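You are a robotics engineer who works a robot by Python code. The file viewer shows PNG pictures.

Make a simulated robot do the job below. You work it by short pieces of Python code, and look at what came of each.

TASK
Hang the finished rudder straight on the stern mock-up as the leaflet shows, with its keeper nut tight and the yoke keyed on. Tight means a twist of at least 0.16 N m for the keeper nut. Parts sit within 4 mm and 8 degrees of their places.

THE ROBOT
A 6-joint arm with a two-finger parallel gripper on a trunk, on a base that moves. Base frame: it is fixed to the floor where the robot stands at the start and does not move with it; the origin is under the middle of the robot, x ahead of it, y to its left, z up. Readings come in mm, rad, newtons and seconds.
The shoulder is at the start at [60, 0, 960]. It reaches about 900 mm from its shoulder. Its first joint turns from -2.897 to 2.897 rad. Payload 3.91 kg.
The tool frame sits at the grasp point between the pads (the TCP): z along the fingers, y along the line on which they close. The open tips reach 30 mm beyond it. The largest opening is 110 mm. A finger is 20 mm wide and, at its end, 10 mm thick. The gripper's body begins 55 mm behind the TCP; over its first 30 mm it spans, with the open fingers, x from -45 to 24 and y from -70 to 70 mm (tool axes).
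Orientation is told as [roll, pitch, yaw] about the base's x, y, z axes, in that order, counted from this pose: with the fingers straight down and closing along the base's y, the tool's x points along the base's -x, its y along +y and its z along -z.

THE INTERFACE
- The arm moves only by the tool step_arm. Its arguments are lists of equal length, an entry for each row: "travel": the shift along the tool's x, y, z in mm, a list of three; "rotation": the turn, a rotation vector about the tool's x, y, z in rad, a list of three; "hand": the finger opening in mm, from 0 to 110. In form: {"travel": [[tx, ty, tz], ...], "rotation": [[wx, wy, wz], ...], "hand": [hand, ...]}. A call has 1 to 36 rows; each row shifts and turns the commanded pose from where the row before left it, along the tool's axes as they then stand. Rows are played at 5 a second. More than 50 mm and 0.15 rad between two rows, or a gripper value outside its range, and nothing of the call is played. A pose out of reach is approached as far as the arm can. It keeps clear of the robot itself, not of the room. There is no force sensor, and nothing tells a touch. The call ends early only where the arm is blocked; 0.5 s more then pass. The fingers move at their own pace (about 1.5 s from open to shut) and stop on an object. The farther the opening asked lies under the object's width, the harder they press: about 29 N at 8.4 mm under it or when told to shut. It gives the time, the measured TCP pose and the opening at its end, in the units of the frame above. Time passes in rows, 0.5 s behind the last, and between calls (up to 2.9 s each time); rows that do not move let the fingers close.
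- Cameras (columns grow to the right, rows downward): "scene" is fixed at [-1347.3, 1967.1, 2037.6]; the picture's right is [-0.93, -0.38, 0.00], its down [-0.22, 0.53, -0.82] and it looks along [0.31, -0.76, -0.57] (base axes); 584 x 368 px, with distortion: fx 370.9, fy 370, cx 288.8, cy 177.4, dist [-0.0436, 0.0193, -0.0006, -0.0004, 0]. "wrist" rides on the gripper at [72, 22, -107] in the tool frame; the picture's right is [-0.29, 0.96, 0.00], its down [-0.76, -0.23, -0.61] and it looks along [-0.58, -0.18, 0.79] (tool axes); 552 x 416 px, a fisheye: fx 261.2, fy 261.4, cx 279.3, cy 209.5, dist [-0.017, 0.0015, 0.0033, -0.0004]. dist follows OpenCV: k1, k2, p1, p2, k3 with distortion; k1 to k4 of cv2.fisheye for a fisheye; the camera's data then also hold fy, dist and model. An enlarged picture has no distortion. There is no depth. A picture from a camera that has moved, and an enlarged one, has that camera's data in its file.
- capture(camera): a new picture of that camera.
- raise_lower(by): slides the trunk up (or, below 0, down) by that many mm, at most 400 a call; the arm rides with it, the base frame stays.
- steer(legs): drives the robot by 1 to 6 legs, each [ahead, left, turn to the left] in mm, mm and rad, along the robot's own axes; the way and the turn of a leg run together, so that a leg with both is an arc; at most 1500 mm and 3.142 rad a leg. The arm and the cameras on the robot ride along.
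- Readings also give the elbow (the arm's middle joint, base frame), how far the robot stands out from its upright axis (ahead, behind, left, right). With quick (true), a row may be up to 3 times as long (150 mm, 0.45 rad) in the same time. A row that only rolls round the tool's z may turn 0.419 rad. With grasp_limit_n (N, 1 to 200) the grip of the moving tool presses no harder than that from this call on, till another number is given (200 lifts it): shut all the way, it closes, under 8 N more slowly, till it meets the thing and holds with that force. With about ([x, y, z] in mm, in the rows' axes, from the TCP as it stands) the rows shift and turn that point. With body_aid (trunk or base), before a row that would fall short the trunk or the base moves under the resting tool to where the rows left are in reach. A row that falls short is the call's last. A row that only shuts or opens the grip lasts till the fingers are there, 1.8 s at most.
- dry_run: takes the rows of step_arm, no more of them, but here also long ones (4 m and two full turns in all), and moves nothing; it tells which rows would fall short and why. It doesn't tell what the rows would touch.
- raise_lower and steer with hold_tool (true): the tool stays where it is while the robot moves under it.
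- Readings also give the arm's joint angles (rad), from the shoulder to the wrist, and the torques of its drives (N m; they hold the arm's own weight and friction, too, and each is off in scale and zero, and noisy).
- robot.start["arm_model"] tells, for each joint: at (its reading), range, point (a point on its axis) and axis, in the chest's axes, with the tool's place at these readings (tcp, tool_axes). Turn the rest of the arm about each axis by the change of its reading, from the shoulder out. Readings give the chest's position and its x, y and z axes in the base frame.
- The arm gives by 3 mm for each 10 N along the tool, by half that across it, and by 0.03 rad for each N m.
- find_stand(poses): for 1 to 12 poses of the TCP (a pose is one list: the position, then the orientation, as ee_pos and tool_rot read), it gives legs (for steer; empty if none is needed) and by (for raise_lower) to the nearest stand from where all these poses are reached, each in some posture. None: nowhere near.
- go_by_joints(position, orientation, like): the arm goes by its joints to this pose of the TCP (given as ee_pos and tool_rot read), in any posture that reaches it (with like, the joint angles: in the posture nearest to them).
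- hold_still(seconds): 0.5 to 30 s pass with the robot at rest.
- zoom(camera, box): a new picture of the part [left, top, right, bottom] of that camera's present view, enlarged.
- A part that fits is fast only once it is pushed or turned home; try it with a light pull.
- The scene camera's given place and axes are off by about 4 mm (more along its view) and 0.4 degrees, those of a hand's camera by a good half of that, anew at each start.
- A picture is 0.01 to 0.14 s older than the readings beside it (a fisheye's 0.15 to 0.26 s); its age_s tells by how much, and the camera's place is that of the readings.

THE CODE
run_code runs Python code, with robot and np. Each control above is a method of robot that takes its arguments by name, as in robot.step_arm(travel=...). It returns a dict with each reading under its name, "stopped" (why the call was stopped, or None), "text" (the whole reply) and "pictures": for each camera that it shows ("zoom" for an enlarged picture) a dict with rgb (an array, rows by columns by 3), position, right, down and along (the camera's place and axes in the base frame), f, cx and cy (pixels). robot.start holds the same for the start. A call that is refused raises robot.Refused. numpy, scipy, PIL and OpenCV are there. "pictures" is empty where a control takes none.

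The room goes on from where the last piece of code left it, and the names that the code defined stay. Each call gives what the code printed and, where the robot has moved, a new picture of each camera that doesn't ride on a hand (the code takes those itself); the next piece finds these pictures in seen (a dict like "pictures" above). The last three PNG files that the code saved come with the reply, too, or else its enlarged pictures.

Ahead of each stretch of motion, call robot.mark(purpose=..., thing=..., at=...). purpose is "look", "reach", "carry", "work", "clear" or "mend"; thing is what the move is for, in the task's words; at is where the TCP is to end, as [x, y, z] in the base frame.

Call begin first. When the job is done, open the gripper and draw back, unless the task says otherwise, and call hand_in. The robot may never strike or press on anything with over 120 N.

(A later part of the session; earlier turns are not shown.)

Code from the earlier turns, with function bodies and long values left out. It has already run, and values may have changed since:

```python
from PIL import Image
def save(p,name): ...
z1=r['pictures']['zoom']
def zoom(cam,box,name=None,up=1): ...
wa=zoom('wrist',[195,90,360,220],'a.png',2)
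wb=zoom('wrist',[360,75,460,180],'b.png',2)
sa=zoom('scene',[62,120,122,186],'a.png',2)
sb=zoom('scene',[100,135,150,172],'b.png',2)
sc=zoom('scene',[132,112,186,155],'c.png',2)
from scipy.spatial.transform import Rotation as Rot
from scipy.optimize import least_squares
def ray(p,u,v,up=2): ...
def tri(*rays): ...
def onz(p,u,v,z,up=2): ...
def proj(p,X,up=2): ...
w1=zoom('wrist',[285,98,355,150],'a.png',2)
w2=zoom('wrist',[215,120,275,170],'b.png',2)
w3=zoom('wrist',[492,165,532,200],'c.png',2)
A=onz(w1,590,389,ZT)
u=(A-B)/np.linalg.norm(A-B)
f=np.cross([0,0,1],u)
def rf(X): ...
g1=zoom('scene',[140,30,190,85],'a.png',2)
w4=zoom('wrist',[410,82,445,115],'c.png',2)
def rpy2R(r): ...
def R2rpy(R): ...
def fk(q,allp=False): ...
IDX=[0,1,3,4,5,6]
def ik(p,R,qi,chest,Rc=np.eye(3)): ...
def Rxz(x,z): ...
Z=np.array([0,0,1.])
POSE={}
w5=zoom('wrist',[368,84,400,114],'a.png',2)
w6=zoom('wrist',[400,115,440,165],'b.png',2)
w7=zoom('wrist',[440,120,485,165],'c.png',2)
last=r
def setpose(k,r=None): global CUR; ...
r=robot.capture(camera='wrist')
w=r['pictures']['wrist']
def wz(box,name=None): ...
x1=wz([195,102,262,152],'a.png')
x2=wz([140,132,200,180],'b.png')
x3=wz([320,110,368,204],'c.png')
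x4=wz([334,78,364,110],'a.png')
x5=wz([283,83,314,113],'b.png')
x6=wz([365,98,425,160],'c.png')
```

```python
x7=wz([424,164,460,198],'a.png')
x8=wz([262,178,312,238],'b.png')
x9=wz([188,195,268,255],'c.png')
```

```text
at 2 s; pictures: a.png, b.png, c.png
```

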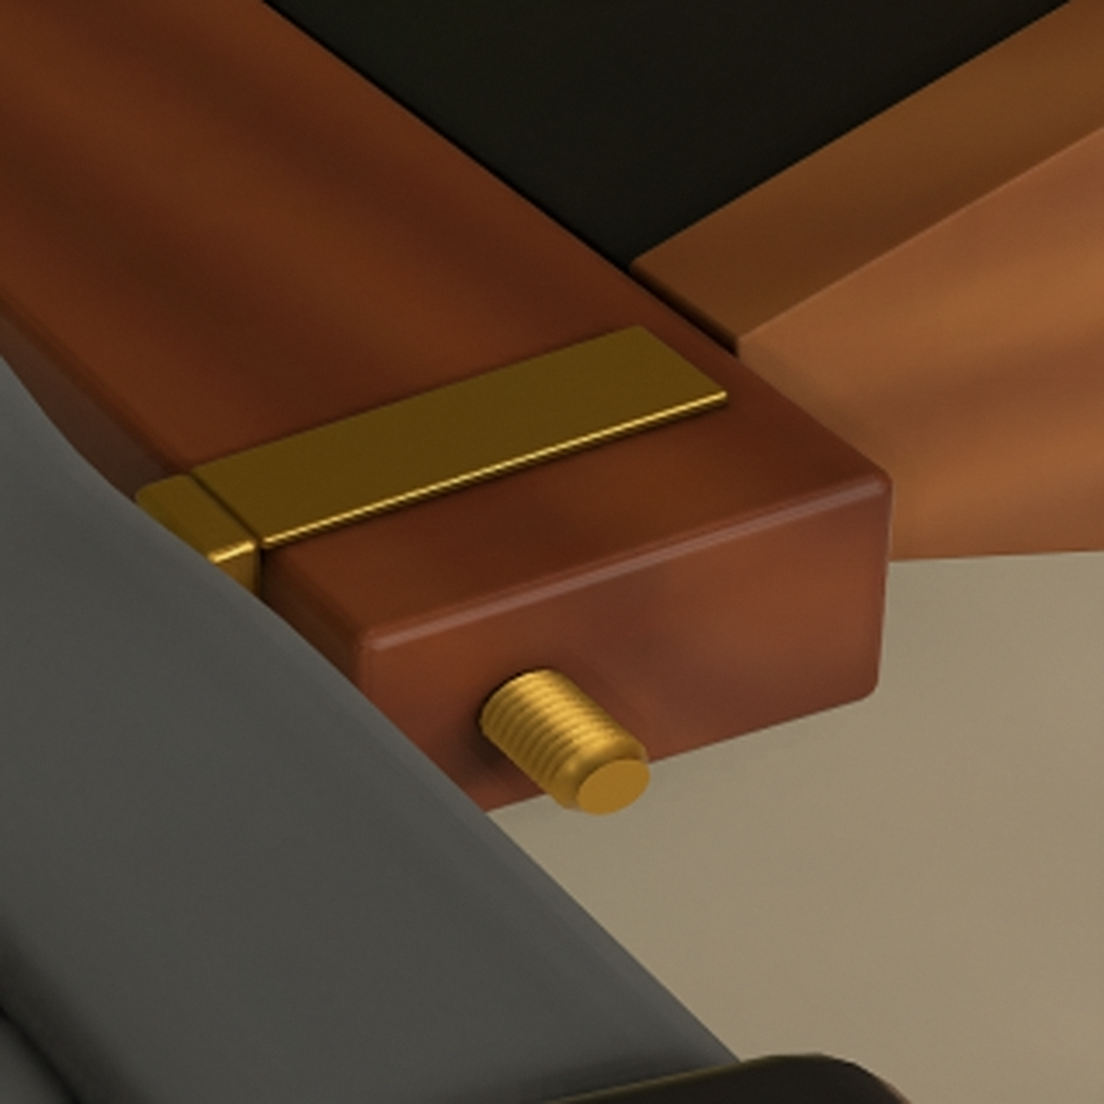

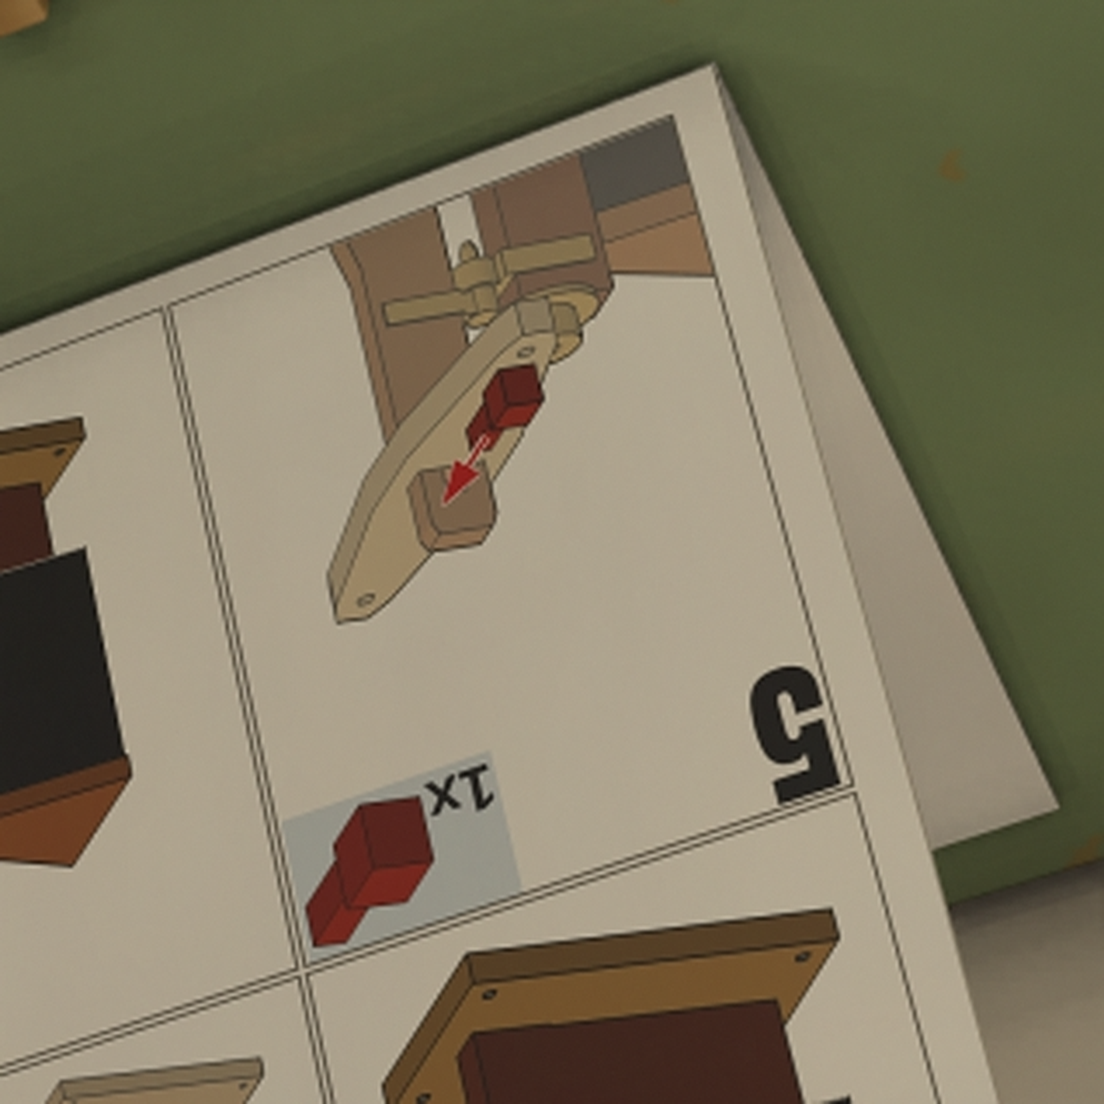

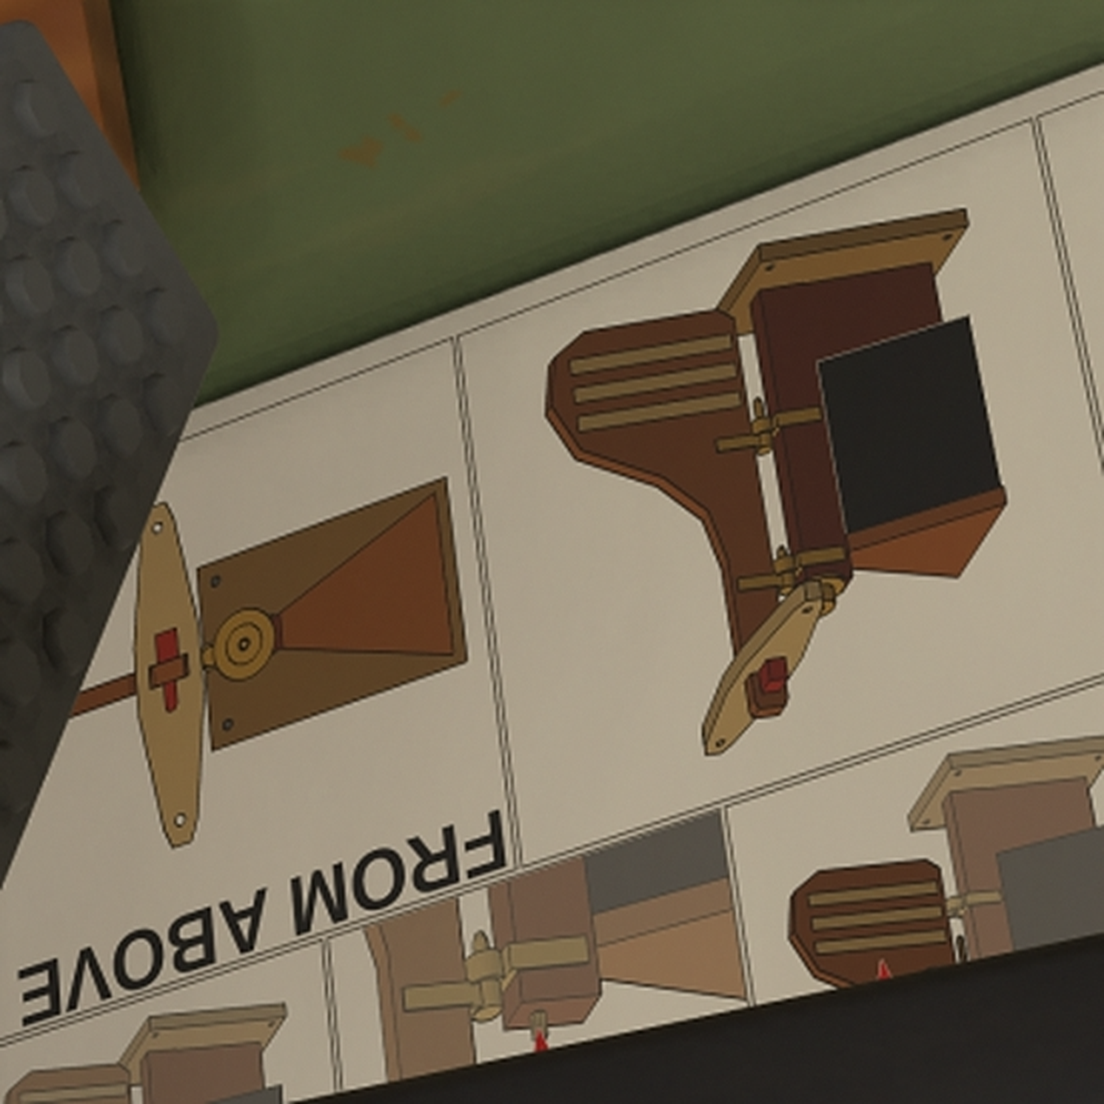

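```python
OBS=[]
def ob(name,*views):
    for p,a,b in views: OBS.append((name,p,a,b))
for p in (sa,sb,sc,z1,g1): p['pose']='S'
ob('rackscrew',(w1,538,835),(x1,725,883),(sc,405,498))
ob('r_h1',(w1,726,438),(x1,794,486));ob('r_h2',(w1,811,403),(x1,872,453));ob('r_h3',(w1,827,465),(x1,902,515));ob('r_h4',(w1,743,500),(x1,825,549))
ob('r_shF',(w1,590,389),(x1,648,434));ob('r_shA',(w1,665,632),(x1,777,683));ob('r_shFb',(w1,580,359),(x1,659,406))
ob('r_t1',(w1,882,304),(x1,919,352));ob('r_t2',(w1,925,306),(x1,965,355));ob('r_t3',(w1,963,458),(x1,1035,507));ob('r_t4',(w1,934,490),(x1,1013,539))
ob('r_sU1',(w1,158,561),(x1,246,609));ob('r_sU3',(w1,299,744),(x1,429,793));ob('r_sU4',(w1,238,769),(x1,374,819))
ob('r_knee',(w1,133,849),(x1,285,897));ob('r_knee2',(wa,555,568),(x1,78,1064),(x2,1026,636));ob('r_knee2b',(x1,95,1052),(x2,1040,628))
ob('r_knee3',(w2,975,971),(x2,970,900))
ob('r_sL1',(w2,553,530),(x2,515,511));ob('r_sL3',(w2,724,714),(x2,701,670));ob('r_sL4',(w2,665,741),(x2,651,692))
ob('r_st1',(w2,403,639),(x2,404,604),(sc,815,258));ob('r_st2',(w2,314,676),(x2,334,636));ob('r_st3',(w2,237,708),(x2,271,664));ob('r_st4',(w2,152,743),(x2,204,694));ob('r_st5',(w2,76,774),(x2,143,723))
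ob('r_tipL',(w2,294,524),(x2,303,503));ob('r_tipU',(wa,584,366),(x1,56,583),(x2,1004,178))
ob('spine1',(w1,478,793),(x1,666,843));ob('spine2',(w1,507,872),(x1,708,920))
ob('nut',(w5,568,596),(x5,548,599),(sb,871,372));ob('spot1',(w5,266,944),(x5,372,934));ob('spot2',(w6,187,377),(x5,1007,1067),(x3,345,236))
ob('y_hole',(w6,425,329),(x3,468,207),(sb,520,434));ob('y_c1',(w6,370,231),(x3,418,141),(x4,219,1062));ob('y_c2',(w6,486,195),(x3,489,119),(x4,325,1030))
ob('y_s1',(w6,513,913),(x3,611,589));ob('y_s2',(w6,508,1004),(x3,622,647));ob('y_s1b',(w6,456,961),(x3,604,618))
ob('screw1',(w7,205,196),(x6,192,332),(x4,985,828),(w4,896,868),(sb,344,589))
ob('m_sL1',(w7,1069,559),(x6,849,733));ob('m_sL2',(w7,997,529),(x6,805,698));ob('m_sL3',(w7,776,656),(x6,567,835))
ob('gudL',(w7,668,764),(x6,486,946),(sb,110,188))
ob('stud',(w3,762,678),(x7,614,786),(sa,573,37))
ob('m_sU1',(w3,790,436),(x7,728,398));ob('m_sU2',(w3,692,395),(x7,639,325));ob('m_sU3',(w3,458,531),(x7,261,547))
ob('m_top1',(w3,572,588),(x7,369,641));ob('m_top2',(w3,943,487),(x7,889,485));ob('m_top3',(w3,882,622),(x7,876,694))
ob('gudU',(w3,322,636),(sa,628,62))
ob('k_1',(w4,628,380),(x4,612,357));ob('k_2',(w4,719,437),(x4,714,409));ob('k_3',(w4,594,597),(x4,625,567));ob('k_4',(w4,503,541),(x4,524,514));ob('k_5',(w4,299,797),(x4,395,760));ob('k_6',(w4,351,825),(x4,455,788));ob('k_1b',(w4,550,359),(x4,578,333))
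def camR(p): 
    M=np.c_[p['right'],p['down'],p['along']];U,_,V=np.linalg.svd(M);return U@V
HE=np.zeros(6);EPS={};PTS={}
def cam(p,he=None,eps=None):
    he=HE if he is None else he; eps=EPS if eps is None else eps
    R=camR(p);o=np.array(p['position'],float);k=p['pose']
    e=eps.get(k,np.zeros(6))
    if k!='S':
        o=o+R@he[:3];R=R@Rot.from_rotvec(he[3:]).as_matrix()
        tp=POSE[k]['p'];dR=Rot.from_rotvec(e[3:]).as_matrix()
        return tp+dR@(o-tp)+e[:3],dR@R
    return o+e[:3],Rot.from_rotvec(e[3:]).as_matrix()@R
def cray(p,u,v,he=None,eps=None):
    o,R=cam(p,he,eps);d=R@np.array([((u+.5)/2-.5-p['cx'])/p['f'],((v+.5)/2-.5-p['cy'])/p['f'],1]);return o,d/np.linalg.norm(d)
def cproj(p,X,he=None,eps=None):
    o,R=cam(p,he,eps);Y=(np.atleast_2d(X)-o)@R
    return np.c_[(p['cx']+p['f']*Y[:,0]/Y[:,2]+.5)*2-.5,(p['cy']+p['f']*Y[:,1]/Y[:,2]+.5)*2-.5]
def cplane(p,u,v,P0,n=(0,0,1)):
    o,d=cray(p,u,v);n=np.array(n,float);P0=np.array([0,0,P0],float) if np.isscalar(P0) else P0
    return o+d*((P0-o)@n)/(d@n)
CONS=[]
def BA(verbose=True):
    global HE,EPS,PTS
    names=sorted({o[0] for o in OBS if len({q[1]['pose'] for q in OBS if q[0]==o[0]})>1})
    O=[o for o in OBS if o[0] in names];keys=sorted({o[1]['pose'] for o in O},key=str)
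    pics={id(o[1]):o[1] for o in O}
    X0=np.array([PTS[n] if n in PTS else tri(*[cray(*o[1:]) for o in O if o[0]==n])[0] for n in names])
    ni=np.array([names.index(o[0]) for o in O]);uv=np.array([o[2:] for o in O],float)
    grp={i:np.array([j for j,o in enumerate(O) if id(o[1])==i]) for i in pics}
    def unpack(x): return x[:6],{k:x[6+6*i:12+6*i] for i,k in enumerate(keys)},x[6+6*len(keys):].reshape(-1,3)
    def res(x):
        he,eps,X=unpack(x);r=np.zeros((len(O),2))
        for i,g in grp.items(): r[g]=(cproj(pics[i],X[ni[g]],he,eps)-uv[g])/1.5
        pr=[he[:3]/2.0,he[3:]/0.004]
        for k in keys: pr+= [eps[k][:3]/5,eps[k][3:]/0.007] if k=='S' else [eps[k][:3]/0.5,eps[k][3:]/0.001]
        D=dict(zip(names,X))
        for c in CONS: pr.append(np.atleast_1d(c(D,he,eps)))
        return np.r_[r.ravel(),np.concatenate(pr)]
    x0=np.r_[HE,np.concatenate([EPS.get(k,np.zeros(6)) for k in keys]),X0.ravel()]
    sc_=np.r_[np.tile([1,1,1,.002,.002,.002],1+len(keys)),np.ones(X0.size)]
    s=least_squares(res,x0,x_scale=sc_,loss='soft_l1',f_scale=2.0,max_nfev=40)
    HE,EPS,X=unpack(s.x);PTS=dict(zip(names,X))
    r=s.fun[:2*len(O)].reshape(-1,2)*1.5
    if verbose:
        C=np.linalg.inv(s.jac.T@s.jac);sd=np.sqrt(np.diag(C))
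        print('HE',HE[:3],HE[3:]*1000,'sd',sd[:3],sd[3:6]*1000,'rms',np.sqrt((r**2).mean()))
        for k in keys: print(' eps',k,EPS[k][:3],EPS[k][3:]*1000)
        for o,e in zip(O,r):
            if np.linalg.norm(e)>4: print('  big',o[0],o[1]['pose'],e)
def same_z(ns,s=0.2): return lambda D,he,eps:(np.array([D[n][2] for n in ns])-np.mean([D[n][2] for n in ns]))/s
CONS.append(lambda D,he,eps:(D['gudU']-D['gudL'])[:2]/0.3)
CONS.append(lambda D,he,eps:(D['m_sU1']-D['m_sL1'])[:2]/0.3)
CONS.append(same_z(['spot1','spot2']))
BA()
for n,X in PTS.items(): print(n,X)
```

```text
HE [ 0.06 -0.87  1.02] [-1.74 -1.68  0.52] sd [1.98 2.06 2.08] [2.03 2.36 2.41] rms 1.2026990796755328
 eps 0 [0.03 0.21 0.2 ] [-0.55 -0.85  1.44]
 eps 1 [-0.03 -0.2  -0.29] [ 0.44  0.72 -1.62]
 eps S [ 0.38 -0.5  13.98] [-2.27  1.74  4.88]
  big r_knee2 1 [-1.31  4.13]
  big r_knee3 1 [-0.17 -6.16]
  big r_st1 S [-10.67   7.27]
  big gudU S [-4.05 -0.49]
gudL [622.11 470.02 837.12]
gudU [621.96 469.99 977.72]
k_1 [489.77 428.03 694.94]
k_1b [489.7  427.8  676.73]
k_2 [500.43 440.64 694.74]
k_3 [516.52 426.83 695.28]
k_4 [505.67 414.3  695.04]
k_5 [534.57 393.84 688.54]
k_6 [541.17 401.79 687.51]
m_sL1 [602.97 522.55 836.36]
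m_sL2 [602.57 522.13 822.98]
m_sL3 [607.16 482.23 836.79]
m_sU1 [602.76 522.77 977.2 ]
m_sU2 [602.29 522.66 963.54]
m_sU3 [607.36 483.16 976.93]
m_top1 [609.09 485.1  992.27]
m_top2 [604.54 527.47 992.82]
m_top3 [627.59 529.64 993.85]
nut [498.27 292.05 695.81]
r_h1 [506.28 146.16 704.12]
r_h2 [504.88 160.11 704.27]
r_h3 [515.42 161.14 704.3 ]
r_h4 [517.   147.19 704.22]
r_knee [545.37  36.52 705.04]
r_knee2 [562.47 -12.13 705.18]
r_knee3 [606.48 -47.61 706.05]
r_sL1 [513.11 -86.48 705.84]
r_sL3 [550.26 -71.77 705.38]
r_sL4 [551.09 -82.08 707.05]
r_sU1 [498.47  53.19 705.07]
r_sU3 [535.51  68.3  705.23]
r_sU4 [537.01  57.3  704.83]
r_shA [535.24 131.25 703.84]
r_shF [492.44 126.64 702.93]
r_shFb [491.56 126.92 690.64]
r_st1 [ 522.46 -115.46  707.47]
r_st2 [ 524.9  -132.29  705.49]
r_st3 [ 526.09 -146.1   706.36]
r_st4 [ 527.86 -161.95  705.92]
r_st5 [ 529.32 -176.06  706.27]
r_t1 [492.43 173.02 705.18]
r_t2 [495.08 179.62 704.33]
r_t3 [520.2  182.24 705.43]
r_t4 [523.99 177.08 705.4 ]
r_tipL [ 503.14 -127.54  697.51]
r_tipU [486.9   23.08 698.74]
rackscrew [571.08 104.8  687.72]
screw1 [567.09 473.09 693.8 ]
spine1 [562.45  96.34 683.41]
spine2 [577.31  98.32 685.48]
spot1 [542.08 254.22 676.25]
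spot2 [590.98 343.84 676.26]
stud [ 619.39  498.82 1007.67]
y_c1 [568.26 361.92 693.38]
y_c2 [567.81 377.69 693.86]
y_hole [585.99 370.48 693.43]
y_s1 [688.64 389.03 695.05]
y_s1b [705.71 388.92 678.21]
y_s2 [706.   389.79 694.26]
at 2 s; pictures: none, as the robot has not moved
```

```python
OBS[:]=[o for o in OBS if not (o[0]=='r_st1' and o[1]['pose']=='S') and o[0] not in('r_knee3','y_s1b')]
CONS.append(same_z(['r_shF','r_shA','r_knee','r_knee2','r_st1','r_st2','r_st3','r_st4','r_st5']))
CONS.append(same_z(['y_c1','y_c2','y_hole','y_s1','y_s2']))
CONS.append(same_z(['m_top1','m_top2','m_top3'],0.4))
BA()
ZT=PTS['r_knee'][2];ZTAB=PTS['spot1'][2];print('ZT',ZT,'table',ZTAB)
def rudder_frame():
    global A,u,f
    A=PTS['r_shF'].copy();A[2]=ZT
    B=cplane(w2,0,768,ZT);u=(A-B)/np.linalg.norm(A-B); f=np.cross([0,0,1],u)
rudder_frame();print(A,u,f)
def rf3(X): return np.array([(X-A)@f,(X-A)@u,(X-A)[2]])
for n,X in PTS.items():
    if n[:2]=='r_' or n[:2]=='sp' or n[:4]=='rack': print(n,rf3(X))
for n in ['gudU','gudL','stud','m_sU1','m_sU2','m_sU3','m_top1','m_top2','m_top3','nut','screw1']: print(n,PTS[n])
# vertical edges -> thickness
def drop(p,top,bot,ztop):
    T=cplane(p,*top,ztop);o,d=cray(p,*bot);X,_=tri((o,d),(T,np.array([0,0,1.])));return T[2]-X[2],_
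print('thick',drop(x1,(648,434),(659,406),ZT),drop(w1,(590,389),(580,359),ZT),drop(x2,(970,900),(995,850),ZT),drop(x2,(1026,636),(1040,628),ZT))
zc=ZT-8
for n,q in [('pinLtip',(w2,294,524)),('pinLbase',(w2,495,447)),('pinUtip',(x1,56,583)),('pinUbase',(w1,112,474)),('bossU',(w1,104,424)),('bossU2',(w1,184,393)),('pinedge1',(w1,50,478)),('pinedge2',(w1,68,517))]: print(n,rf3(cplane(*q,zc)))
zg=PTS['gudU'][2]
for q in [(243,672),(262,693),(404,597),(380,578),(287,650),(357,621),(300,660),(345,612)]: print('gud',cplane(w3,*q,zg)-PTS['gudU'])
print('gud h',drop(w3,(262,693),(170,644),zg),drop(w3,(380,578),(298,535),zg))
```

```text
HE [-0.6  -0.34  1.05] [-0.39  0.99 -0.14] sd [2.01 2.   2.08] [1.92 2.13 2.33] rms 0.7315586630772591
 eps 0 [0.26 0.65 0.18] [-0.83 -0.85  1.32]
 eps 1 [-0.25 -0.73 -0.24] [ 0.9   0.78 -1.23]
 eps S [-0.87  4.55  8.16] [-4.55 -0.44  3.4 ]
  big r_knee2 1 [-1.27  4.09]
ZT 705.975906789683 table 678.4765720121064
[491.52 127.81 705.98] [-0.11  0.99  0.  ] [-0.99 -0.11  0.  ]
r_h1 [-16.04  17.79  -0.05]
r_h2 [-16.09  31.77   0.16]
r_h3 [-26.66  31.69   0.17]
r_h4 [-26.78  17.7    0.04]
r_knee [-43.62 -95.16   0.  ]
r_knee2 [ -55.55 -145.27   -0.01]
r_sL1 [   1.17 -213.93    0.5 ]
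r_sL3 [ -37.22 -203.17    0.09]
r_sL4 [ -36.99 -213.51    1.69]
r_sU1 [  1.3  -73.64   0.49]
r_sU3 [-37.01 -62.5    0.66]
r_sU4 [-37.37 -73.58   0.21]
r_shA [-43.1    0.04  -0.03]
r_shF [ 0.    0.   -0.06]
r_shFb [  0.55   0.26 -13.58]
r_st1 [  -5.73 -244.55    0.  ]
r_st2 [  -5.79 -260.67   -0.02]
r_st3 [  -5.76 -274.93    0.01]
r_st4 [  -5.74 -290.63   -0.01]
r_st5 [  -5.81 -304.97    0.  ]
r_t1 [-5.08 45.87  1.14]
r_t2 [-8.39 52.14  0.32]
r_t3 [-33.57  52.12   1.38]
r_t4 [-36.8   46.62   1.31]
r_tipL [  15.31 -253.72   -8.05]
r_tipU [  15.86 -102.33   -5.94]
rackscrew [-75.47 -29.79 -15.24]
spine1 [-66.64 -37.44 -21.07]
spine2 [-81.59 -37.02 -19.02]
spot1 [-62.7  121.27 -27.5 ]
spot2 [-120.55  205.08  -27.48]
gudU [620.3  469.8  979.45]
gudL [620.34 469.94 839.4 ]
stud [ 617.54  498.16 1009.53]
m_sU1 [600.85 522.04 979.26]
m_sU2 [600.33 521.88 965.72]
m_sU3 [605.45 482.49 979.01]
m_top1 [606.9  484.13 994.65]
m_top2 [602.52 526.54 994.99]
m_top3 [625.85 529.15 995.54]
nut [497.05 292.53 698.52]
screw1 [565.38 473.25 696.45]
thick (np.float64(13.818606679070399), array([0.16, 0.16])) (np.float64(15.441031894916932), array([0.32, 0.32])) (np.float64(18.992131807041005), array([0.23, 0.23])) (np.float64(4.962368208987527), array([0.67, 0.67]))
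pinLtip [  15.3  -253.71   -8.  ]
pinLbase [  14.12 -218.41   -8.  ]
pinUtip [  15.52 -103.41   -8.  ]
pinUbase [ 14.6  -76.26  -8.  ]
bossU [ 22.58 -74.59  -8.  ]
bossU2 [ 22.11 -60.85  -8.  ]
pinedge1 [ 17.96 -85.9   -8.  ]
pinedge2 [ 10.91 -85.48  -8.  ]
gud [ 4.12 -9.15  0.  ]
gud [ 9.47 -4.75  0.  ]
gud [-4.38  9.24  0.  ]
gud [-9.32  4.29  0.  ]
gud [ 1.44 -4.16  0.  ]
gud [-1.5   4.11  0.  ]
gud [ 4.14 -1.48  0.  ]
gud [-3.9   1.66  0.  ]
gud h (np.float64(15.632430229686634), array([0.17, 0.17])) (np.float64(13.445705164830088), array([0.09, 0.09]))
at 2 s; pictures: none, as the robot has not moved
```

```python
from scipy.spatial.transform import Slerp
from scipy.interpolate import CubicSpline, PchipInterpolator
def unit(v): v=np.array(v,float); return v/np.linalg.norm(v)
def rv(v): return Rot.from_rotvec(v).as_matrix()
def lg(R): return Rot.from_matrix(R).as_rotvec()
CMD=dict(p=POSE[1]['p'].copy(),R=POSE[1]['R'].copy(),h=110.)
def rows_of(poses):
    p,R=CMD['p'],CMD['R'];T=[];W=[]
    for p2,R2 in poses:
        T.append((R.T@(p2-p)).tolist());W.append(lg(R.T@R2).tolist());p,R=p2,R2
    return T,W
def ease(n,a=0.25,b=0.3):
    t=(np.arange(n)+0.5)/n;v=np.minimum(1,np.minimum(t/a if a else 1,(1-t)/b if b else 1));s=np.cumsum(v);return s/s[-1]
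def path(way,step=35,ang=0.11,n=None,a=0.25,b=0.3):
    way=[(CMD['p'],CMD['R'])]+[(np.array(p,float),R) for p,R in way]
    d=[max(np.linalg.norm(way[i+1][0]-way[i][0])/step,np.linalg.norm(lg(way[i][1].T@way[i+1][1]))/ang,1e-3) for i in range(len(way)-1)]
    k=np.r_[0,np.cumsum(d)];n=n or max(2,int(np.ceil(k[-1]/(1-a/2-b/2))))
    Pp=PchipInterpolator(k,np.array([w[0] for w in way]));Sl=Slerp(k,Rot.from_matrix([w[1] for w in way]))
    return [(Pp(s),Sl(s).as_matrix()) for s in np.minimum(ease(n,a,b)*k[-1],k[-1])]
def dry(poses,h=None):
    T,W=rows_of(poses);r=robot.dry_run(travel=T,rotation=W,hand=[CMD['h']]*len(T));print(r['text'])
def play(poses,hand=None,quiet=False,**kw):
    global last
    n=len(poses);H=[CMD['h']]*n if hand is None else ([float(hand)]*n if np.isscalar(hand) else [float(h) for h in hand])
    T,W=rows_of(poses)
    last=robot.step_arm(travel=T,rotation=W,hand=H,**kw)
    CMD.update(p=np.array(poses[-1][0],float),R=poses[-1][1],h=H[-1])
    if not quiet or last['stopped']: status()
    return last
def status():
    p=np.array(last['ee_pos']);R=rpy2R(last['tool_rot'])
    print('t',last['t'],'stopped',last['stopped'],'pos',p,'err',p-CMD['p'],'rot err mrad',1000*lg(R@CMD['R'].T),'grip',last['grip_width'])
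    print('   q',np.array(last['joint angles']),'tau',np.array(last['joint torques']),'chest',last['chest position'])
def sim(poses,q=None,chest=None,every=1):
    q=np.array(last['joint angles']) if q is None else q;chest=np.array(last['chest position']) if chest is None else chest;Q=[]
    for p,R in poses:
        q,e=ik(p,R,q,chest);Q.append(np.r_[q[IDX],e])
    Q=np.array(Q);print(Q[::every]);return q
# rudder frame matrix: columns f,u,w(=f x u) ; origin shoulder front corner on mid plane
TH=16.
Rr0=np.c_[f,u,np.cross(f,u)];Or0=A-np.array([0,0,TH/2])
al=np.radians(14);tdir=np.array([np.sin(al),np.cos(al),0]);cdir=np.array([np.cos(al),-np.sin(al),0])
gc=np.array([-55.4,-144,0])+tdir*10+cdir*28.5+np.array([0,0,-21.]);print('tcp in rudder',gc,Rr0[:,2])
Rg=Rxz(tdir,[0,0,1]);print(Rg)
Gp=Or0+Rr0@gc;GR=Rr0@Rg;print(Gp,R2rpy(GR))
F=unit(np.r_[(PTS['m_sU1']-PTS['m_sU3'])[:2]+(PTS['m_sL1']-PTS['m_sL3'])[:2],0]);S=np.cross(F,Z);print('F',F,np.degrees(np.arctan2(-F[0],F[1])),unit(PTS['stud']-PTS['gudU']))
Rr1=np.c_[F,Z,S];Or1=PTS['gudU']-Rr1@np.array([15,-74.5,0])
Hp=Or1+Rr1@gc;HR=Rr1@Rg;print(Hp)
OUT=np.array([[0,0],[-5,52],[-37,52],[-43,0],[-43,-95],[-56,-146],[-97,-186],[-175,-226],[-202,-274],[-191,-326],[-156,-349],[-14,-348],[0,-336],[15,-254],[25,-210],[25,-61]],float);OUT=np.c_[OUT,np.zeros(len(OUT))]
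def rud(p,R): return p+((OUT-gc)@Rg)@R.T
sv=dict(CMD);CMD.update(p=Gp,R=GR)
Sl=Slerp([0,1],Rot.from_matrix([GR,HR]))
way=[(Gp+[0,3,30],Sl(0.04).as_matrix()),(Gp+[-5,60,150],Sl(0.33).as_matrix()),(Gp+[5,200,240],Sl(0.7).as_matrix()),(Hp+Z*45-F*30,HR)]
pp=path(way);print(len(pp))
qg,_=ik(Gp,GR,[.5,1,0,1.2,0,.8,.8],POSE[1]['chest']);sim(pp,qg)
for p,R in pp[::2]:
    X=rud(p,R);print(p,X.min(0),X.max(0))
CMD.update(sv)
```

```text
tcp in rudder [ -25.33 -141.19  -21.  ] [-0.  0. -1.]
[[ 0.24 -0.97  0.  ]
 [ 0.97  0.24  0.  ]
 [ 0.    0.    1.  ]]
[531.74  -9.88 718.98] [ 0.    0.   -1.22]
F [-0.11  0.99  0.  ] 6.438208555954233 [-0.07  0.68  0.73]
[603.95 427.37 912.76]
28
[[ 0.5   0.94  1.47  0.01  0.73  0.72  0.  ]
 [ 0.5   0.93  1.48  0.03  0.74  0.71  0.  ]
 [ 0.51  0.9   1.48  0.07  0.75  0.69  0.  ]
 [ 0.53  0.86  1.5   0.13  0.77  0.67  0.  ]
 [ 0.54  0.82  1.51  0.2   0.79  0.64  0.  ]
 [ 0.56  0.77  1.54  0.29  0.81  0.61  0.  ]
 [ 0.58  0.72  1.57  0.4   0.83  0.58  0.  ]
 [ 0.6   0.67  1.61  0.51  0.84  0.56  0.  ]
 [ 0.61  0.62  1.66  0.62  0.85  0.54  0.  ]
 [ 0.62  0.57  1.7   0.73  0.86  0.51  0.  ]
 [ 0.62  0.53  1.75  0.85  0.86  0.49  0.  ]
 [ 0.62  0.48  1.8   0.97  0.86  0.48  0.  ]
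 [ 0.6   0.43  1.86  1.09  0.85  0.46  0.  ]
 [ 0.58  0.39  1.92  1.23  0.84  0.44  0.  ]
 [ 0.54  0.34  1.98  1.39  0.82  0.41  0.  ]
 [ 0.49  0.31  2.05  1.57  0.79  0.34  0.  ]
 [ 0.41  0.3   2.11  1.8   0.77  0.24  0.  ]
 [ 0.32  0.31  2.17  2.07  0.77  0.09  0.  ]
 [ 0.2   0.33  2.21  2.37  0.79 -0.06  0.  ]
 [ 0.05  0.38  2.22  2.67  0.84 -0.19  0.  ]
 [-0.09  0.43  2.21  2.92  0.9  -0.29  0.  ]
 [-0.21  0.49  2.17  3.12  0.96 -0.35  0.  ]
 [-0.31  0.54  2.13  3.28  1.01 -0.39  0.  ]
 [-0.38  0.58  2.09  3.39  1.05 -0.41  0.  ]
 [-0.43  0.61  2.05  3.47  1.08 -0.43  0.  ]
 [-0.47  0.64  2.01  3.53  1.1  -0.44  0.  ]
 [-0.49  0.65  1.99  3.56  1.11 -0.44  0.  ]
 [-0.49  0.66  1.99  3.57  1.11 -0.44  0.  ]]
[531.74  -9.7  721.52] [ 473.52 -216.49  699.66] [721.18 183.75 701.32]
[531.74  -7.91 741.55] [ 476.43 -214.05  712.77] [718.13 186.28 727.85]
[531.4   -1.77 772.58] [ 482.67 -206.33  728.19] [710.41 192.6  773.91]
[529.55  13.09 812.35] [ 479.28 -200.29  743.33] [695.66 207.46 838.16]
[527.21  36.23 851.  ] [ 476.4  -182.93  753.12] [676.45 224.82 906.46]
[526.92  62.92 883.98] [ 471.78 -156.9   758.41] [658.05 239.76 968.99]
[528.54  96.37 917.36] [ 472.1  -121.98  766.53] [ 641.13  256.03 1030.49]
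[531.61 136.41 944.98] [479.58 -80.04 772.46] [ 626.08  274.25 1083.52]
[535.89 181.83 958.63] [493.79 -27.89 768.98] [ 613.48  294.17 1118.74]
[545.66 234.1  958.96] [517.29  34.65 758.17] [ 609.37  320.55 1134.73]
[565.43 292.97 958.78] [553.28 105.67 752.11] [ 618.25  361.27 1144.88]
[584.88 342.4  958.42] [586.83 161.18 750.33] [ 631.    403.18 1149.37]
[599.1  377.33 958.04] [610.93 201.04 750.44] [ 641.54  432.78 1150.76]
[606.4  395.29 957.79] [621.25 221.73 750.35] [ 647.26  448.   1150.95]
at 2 s; pictures: none, as the robot has not moved
```

```python
ch=POSE[1]['chest']
def jpath(Qs,n,chest,a=.25,b=.3,k=None):
    Qs=np.array(Qs);k=np.r_[0,np.cumsum(np.linalg.norm(np.diff(Qs,axis=0),axis=1))] if k is None else np.array(k)
    sp=PchipInterpolator(k,Qs);out=[]
    for s in ease(n,a,b)*k[-1]:
        p,R=fk(sp(s));out.append((p+chest,R))
    return out
qh,e=ik(Hp+Z*45-F*30,HR,[-.5,.66,0,2,.43,-1.1,2.7],ch);print(qg,qh,e)
def show(pp):
    pr=None
    for p,R in pp:
        X=rud(p,R);print(p.round(),X.min(0).round(),X.max(0).round(),'up',(R@Rg.T)[:,1], '' if pr is None else (round(np.linalg.norm(p-pr[0])),round(np.linalg.norm(lg(pr[1].T@R)),3)));pr=(p,R)
q1,_=ik(Gp+[0,3,35],Sl(0.04).as_matrix(),qg,ch)
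q2=np.array([.5,.62,0,1.62,.30,.45,.95]); q3=np.array([.25,.42,0,1.95,.5,-.25,1.65])
pp=jpath([qg,q1,q2,q3,qh],30,ch);show(pp)
allp=[(Gp+Z*100,GR),(Gp,GR)]+pp
dry(allp)
```

```text
[ 0.49  0.95  0.    1.47 -0.    0.72  0.73] [-0.49  0.66  0.    1.99  0.43 -1.11  2.7 ] 6.715488629728821e-09
[531. -10. 722.] [ 473. -216.  700.] [721. 184. 701.] up [-0.1   0.99  0.  ] 
[531.  -9. 729.] [ 473. -216.  705.] [719. 184. 712.] up [-0.09  1.    0.02] (8, np.float64(0.018))
[530.  -9. 742.] [ 474. -215.  713.] [717. 186. 728.] up [-0.08  1.    0.04] (13, np.float64(0.03))
[533.  -6. 758.] [ 480. -212.  726.] [717. 188. 748.] up [-0.05  1.    0.05] (16, np.float64(0.043))
[541.  -4. 778.] [ 493. -210.  744.] [720. 190. 771.] up [-0.01  1.    0.05] (22, np.float64(0.078))
[555.  -4. 802.] [ 505. -222.  769.] [721. 190. 813.] up [0.08 1.   0.04] (28, np.float64(0.129))
[570.  -7. 830.] [ 516. -237.  791.] [714. 185. 864.] up [0.19 0.98 0.04] (32, np.float64(0.175))
[582. -11. 857.] [ 508. -250.  811.] [697. 177. 908.] up [0.32 0.95 0.06] (29, np.float64(0.187))
[586.  -9. 873.] [ 497. -252.  822.] [686. 171. 933.] up [0.42 0.9  0.1 ] (17, np.float64(0.147))
[588.  -1. 886.] [ 486. -246.  822.] [703. 170. 948.] up [0.5  0.85 0.16] (15, np.float64(0.139))
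[587.  10. 895.] [ 477. -236.  819.] [715. 171. 955.] up [0.56 0.8  0.23] (15, np.float64(0.133))
[585.  23. 903.] [ 468. -223.  813.] [722. 173. 958.] up [0.61 0.73 0.31] (16, np.float64(0.126))
[584.  37. 911.] [ 463. -207.  806.] [725. 175. 978.] up [0.63 0.67 0.38] (16, np.float64(0.119))
[585.  51. 918.] [ 464. -190.  800.] [ 727.  178. 1001.] up [0.64 0.61 0.46] (16, np.float64(0.113))
[590.  64. 927.] [ 474. -173.  796.] [ 729.  182. 1026.] up [0.63 0.56 0.53] (17, np.float64(0.108))
[599.  78. 939.] [ 492. -156.  794.] [ 732.  188. 1053.] up [0.6  0.52 0.61] (20, np.float64(0.106))
[609.  95. 949.] [ 511. -136.  792.] [ 733.  198. 1079.] up [0.55 0.48 0.68] (22, np.float64(0.105))
[618. 116. 959.] [ 525. -111.  789.] [ 731.  213. 1102.] up [0.49 0.45 0.75] (25, np.float64(0.104))
[625. 142. 966.] [543. -82. 786.] [ 727.  231. 1123.] up [0.42 0.4  0.81] (28, np.float64(0.104))
[631. 171. 972.] [562. -49. 782.] [ 719.  254. 1140.] up [0.34 0.36 0.87] (31, np.float64(0.104))
[635. 205. 976.] [582. -10. 779.] [ 708.  279. 1152.] up [0.26 0.31 0.91] (34, np.float64(0.106))
[636. 240. 977.] [601.  32. 775.] [ 695.  305. 1160.] up [0.19 0.26 0.95] (35, np.float64(0.102))
[634. 274. 976.] [616.  73. 771.] [ 682.  337. 1164.] up [0.13 0.2  0.97] (34, np.float64(0.093))
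[631. 305. 973.] [628. 109. 767.] [ 669.  365. 1164.] up [0.08 0.15 0.98] (31, np.float64(0.083))
[626. 332. 970.] [635. 142. 763.] [ 657.  391. 1162.] up [0.05 0.11 0.99] (28, np.float64(0.072))
[620. 355. 966.] [635. 170. 759.] [ 647.  412. 1159.] up [0.03 0.07 1.  ] (24, np.float64(0.061))
[615. 374. 963.] [632. 193. 756.] [ 646.  428. 1156.] up [0.01 0.04 1.  ] (19, np.float64(0.048))
[611. 387. 960.] [627. 210. 753.] [ 647.  440. 1153.] up [0.01 0.02 1.  ] (14, np.float64(0.035))
[608. 395. 958.] [624. 221. 751.] [ 648.  448. 1152.] up [0. 0. 1.] (9, np.float64(0.021))
[607. 398. 958.] [623. 224. 750.] [ 648.  450. 1151.] up [ 0. -0.  1.] (3, np.float64(0.007))
every row is in reach
at 2 s; pictures: scene
```

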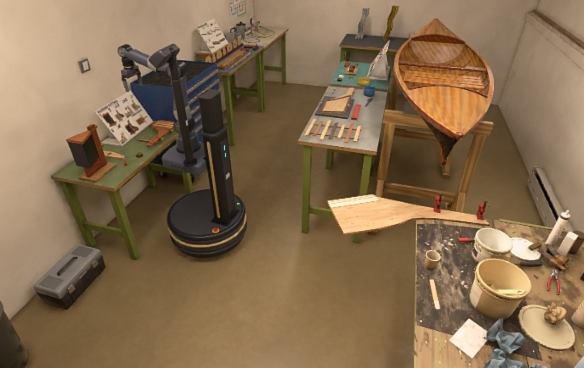

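```python
robot.mark(purpose='reach',thing='rudder',at=Gp.round(1).tolist())
pp=path([(Gp+[-15,35,230],Slerp([0,1],Rot.from_matrix([CMD['R'],GR]))(0.8).as_matrix()),(Gp+Z*85,GR)],step=40,ang=.12)
print(len(pp))
play(pp,np.linspace(108,76,len(pp)))
setpose(2)
def wcap(name='w0.png'):
    r=robot.capture(camera='wrist'); w=r['pictures']['wrist']; Image.fromarray(w['rgb']).resize((1104,832),Image.LANCZOS).save(name); return w
w=wcap()
```

```text
19
t 6.9 stopped None pos [531.9 -11.  804.7] err [ 0.16 -1.12  0.72] rot err mrad [0.25 2.22 0.79] grip 76.0
   q [0.49 0.78 0.   1.46 0.   0.91 0.73] tau [  0.98 -18.42  -0.14  -5.31   0.05  -0.03   0.02] chest [50.4, 217.6, 960.3]
at 7 s; pictures: scene, w0.png
```

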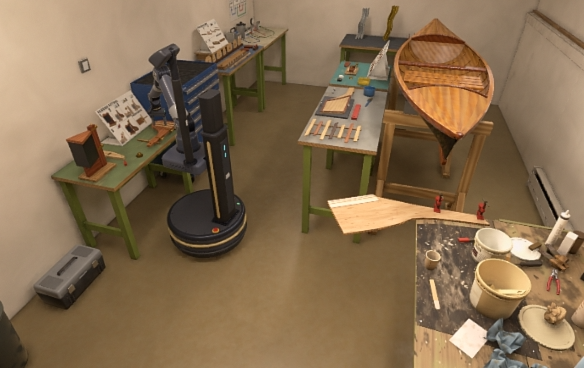

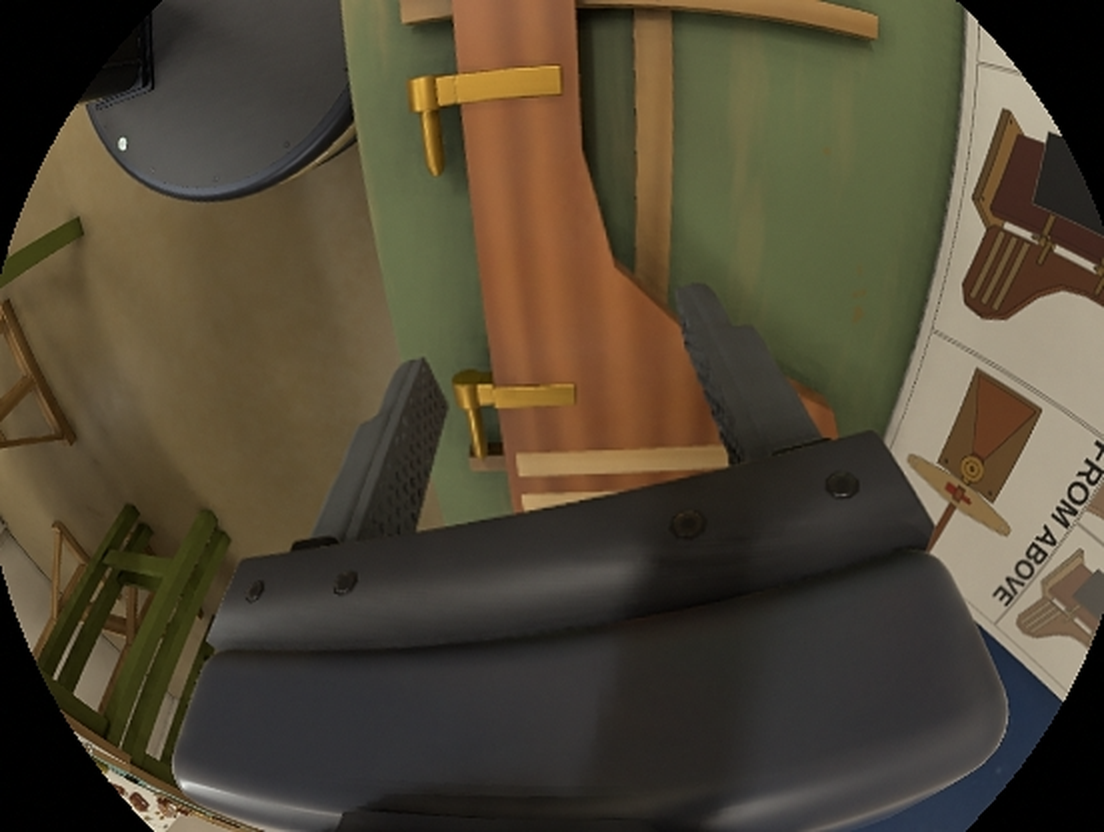

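```python
y1=wz([198,14,302,100],'a.png')
y2=wz([200,165,300,260],'b.png')
y3=wz([280,70,375,185],'c.png')
for n in ['r_sU1','r_sU3','r_sU4','r_tipU','r_knee']: print(n,cproj(y1,PTS[n]))
for n in ['r_sL1','r_sL3','r_sL4','r_tipL','r_st1','r_st2','r_st3']: print(n,cproj(y2,PTS[n]))
for n in ['r_knee','r_knee2']: print(n,cproj(y3,PTS[n]))
```

```text
r_sU1 [[472.28 577.02]]
r_sU3 [[939.62 371.47]]
r_sU4 [[947.45 546.94]]
r_tipU [[377.3  961.62]]
r_knee [[1024.91  846.73]]
r_sL1 [[612.04 446.87]]
r_sL3 [[1031.69  328.38]]
r_sL4 [[1031.75  433.96]]
r_tipL [[523.15 717.43]]
r_st1 [[716.59 694.02]]
r_st2 [[730.81 813.82]]
r_st3 [[741.72 913.34]]
r_knee [[268.84 114.07]]
r_knee2 [[387.12 671.76]]
at 7 s; pictures: a.png, b.png, c.png
```

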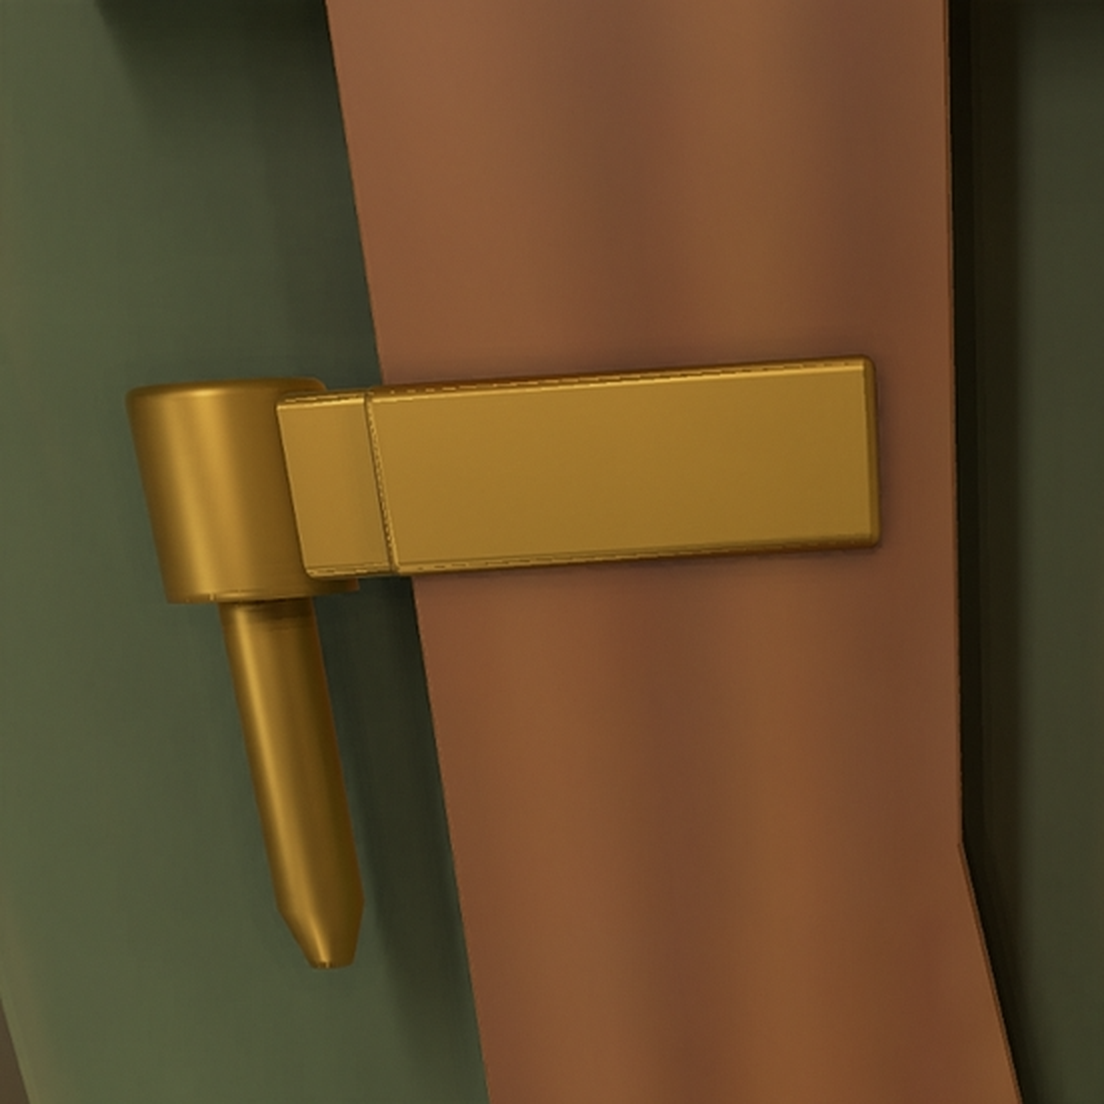

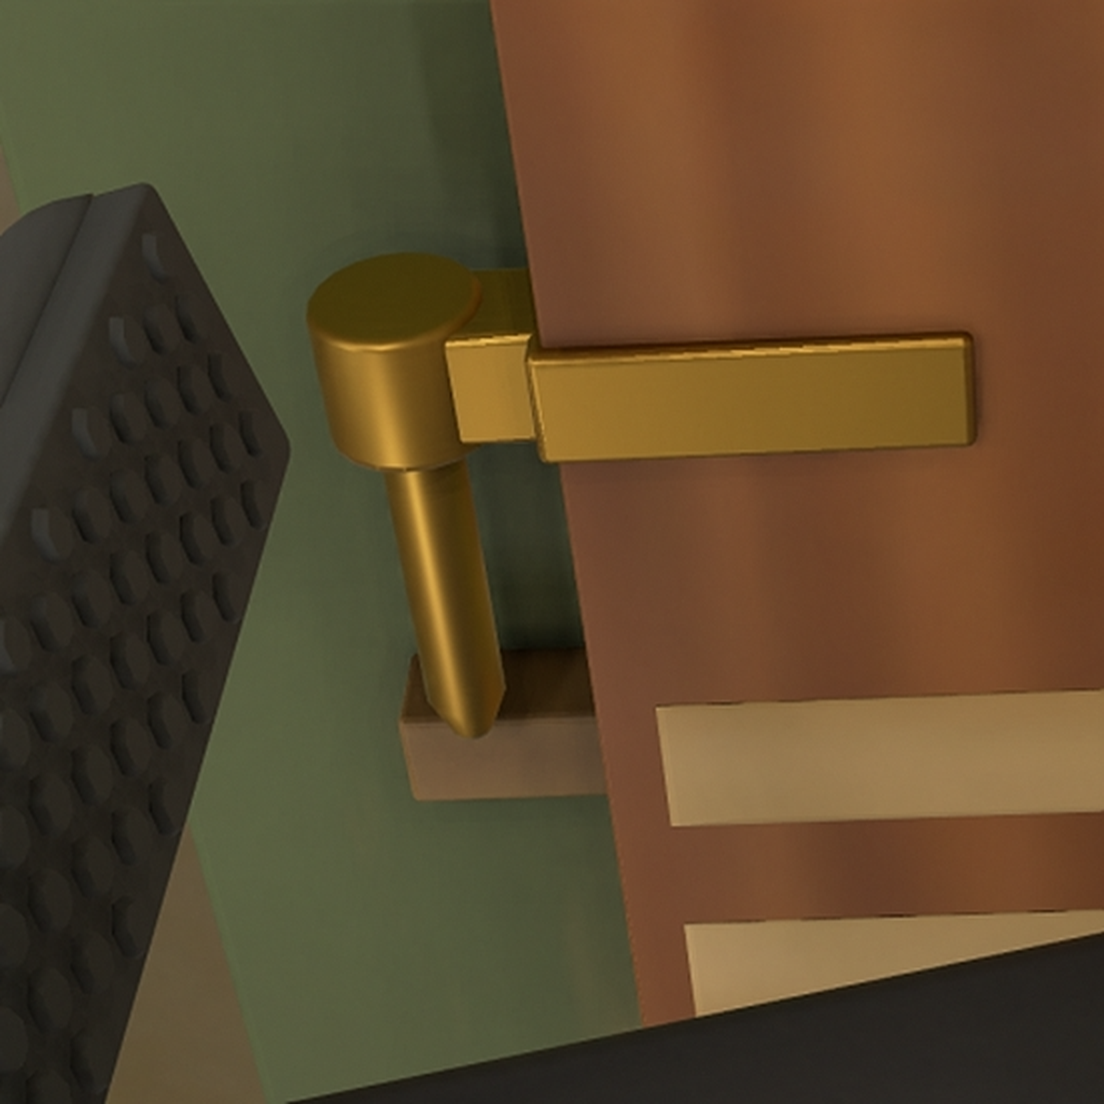

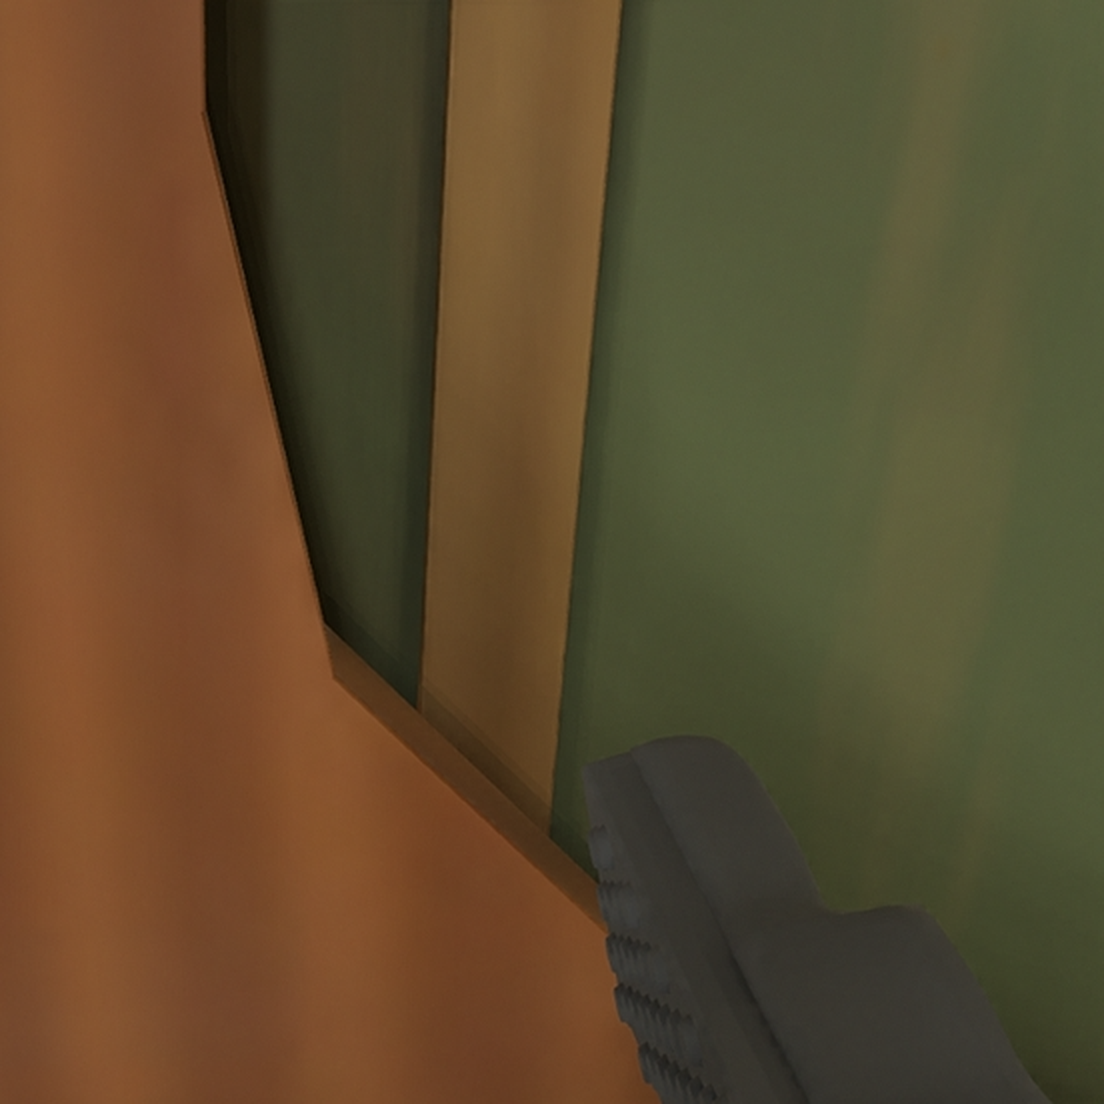

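```python
ob('r_sU1',(y1,394,573));ob('r_sU3',(y1,874,357));ob('r_sU4',(y1,879,546));ob('r_tipU',(y1,331,967));ob('r_knee',(y1,960,845),(y3,203,113));ob('r_knee2',(y3,333,677))
ob('r_sL1',(y2,544,462));ob('r_sL3',(y2,972,335));ob('r_sL4',(y2,974,443));ob('r_tipL',(y2,474,733));ob('r_st1',(y2,656,707));ob('r_st2',(y2,671,826));ob('r_st3',(y2,684,925))
OBS[:]=[o for o in OBS if not (o[0]=='r_knee2' and (o[1] is wa or o[1] is x2))]
CAMP=np.array([72,22,-107.]);CAMR=POSE[0]['R'].T@camR(w1)
print(CAMR, POSE[0]['R'].T@(w1['position']-POSE[0]['p']), POSE[2]['R'].T@(y1['position']-POSE[2]['p']),POSE[1]['R'].T@(x1['position']-POSE[1]['p']))
CAMR=Rot.from_matrix([POSE[k]['R'].T@camR(p) for k,p in((0,w1),(1,x1),(2,y1))]).mean().as_matrix()
CAMP=np.mean([POSE[k]['R'].T@(p['position']-POSE[k]['p']) for k,p in((0,w1),(1,x1),(2,y1))],0)
def tray(p,u,v,he=None):
    he=HE if he is None else he
    o=CAMP+CAMR@he[:3];R=CAMR@rv(he[3:]);d=R@np.array([((u+.5)/2-.5-p['cx'])/p['f'],((v+.5)/2-.5-p['cy'])/p['f'],1]);return o,unit(d)
def tproj(p,X,he=None):
    he=HE if he is None else he
    o=CAMP+CAMR@he[:3];R=CAMR@rv(he[3:]);Y=(np.atleast_2d(X)-o)@R
    return np.c_[(p['cx']+p['f']*Y[:,0]/Y[:,2]+.5)*2-.5,(p['cy']+p['f']*Y[:,1]/Y[:,2]+.5)*2-.5]
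def tplane(p,u,v,ax,val):
    o,d=tray(p,u,v);return o+d*(val-o[ax])/d[ax]
BA()
TIPS=[(y2,153,183),(y2,292,446),(y3,583,766),(x3,793,355),(x3,825,705),(wb,56,763),(wb,74,985)]
for t in TIPS: print(tplane(*t,2,30))
print('HE tool',CAMR@HE[:3],CAMR@HE[3:]*1000)
```

```text
[[-0.29 -0.76 -0.58]
 [ 0.96 -0.23 -0.18]
 [ 0.   -0.61  0.79]] [  72.08   20.78 -106.38] [  72.02   23.84 -106.98] [  70.6    21.79 -106.32]
HE [ 1.28 -2.06 -0.39] [1.1  0.07 0.12] sd [0.98 1.57 1.74] [1.67 1.84 2.3 ] rms 0.8428886910968794
 eps 0 [0.19 1.03 0.27] [-0.73 -0.91  1.36]
 eps 1 [-0.34 -1.08 -0.15] [ 0.59  0.85 -1.41]
 eps 2 [ 0.13 -0.01 -0.16] [ 0.08 -0.08 -0.  ]
 eps S [0.4  2.62 5.79] [-5.25 -0.49  3.45]
[  8.42 -38.68  30.  ]
[-10.71 -38.77  30.  ]
[ 8.36 38.86 30.  ]
[ 8.44 55.74 30.  ]
[-12.17  55.73  30.  ]
[ 8.56 55.8  30.  ]
[-12.12  55.6   30.  ]
HE tool [1.42 1.77 0.94] [-0.45  1.01  0.05]
at 7 s; pictures: none, as the robot has not moved
```

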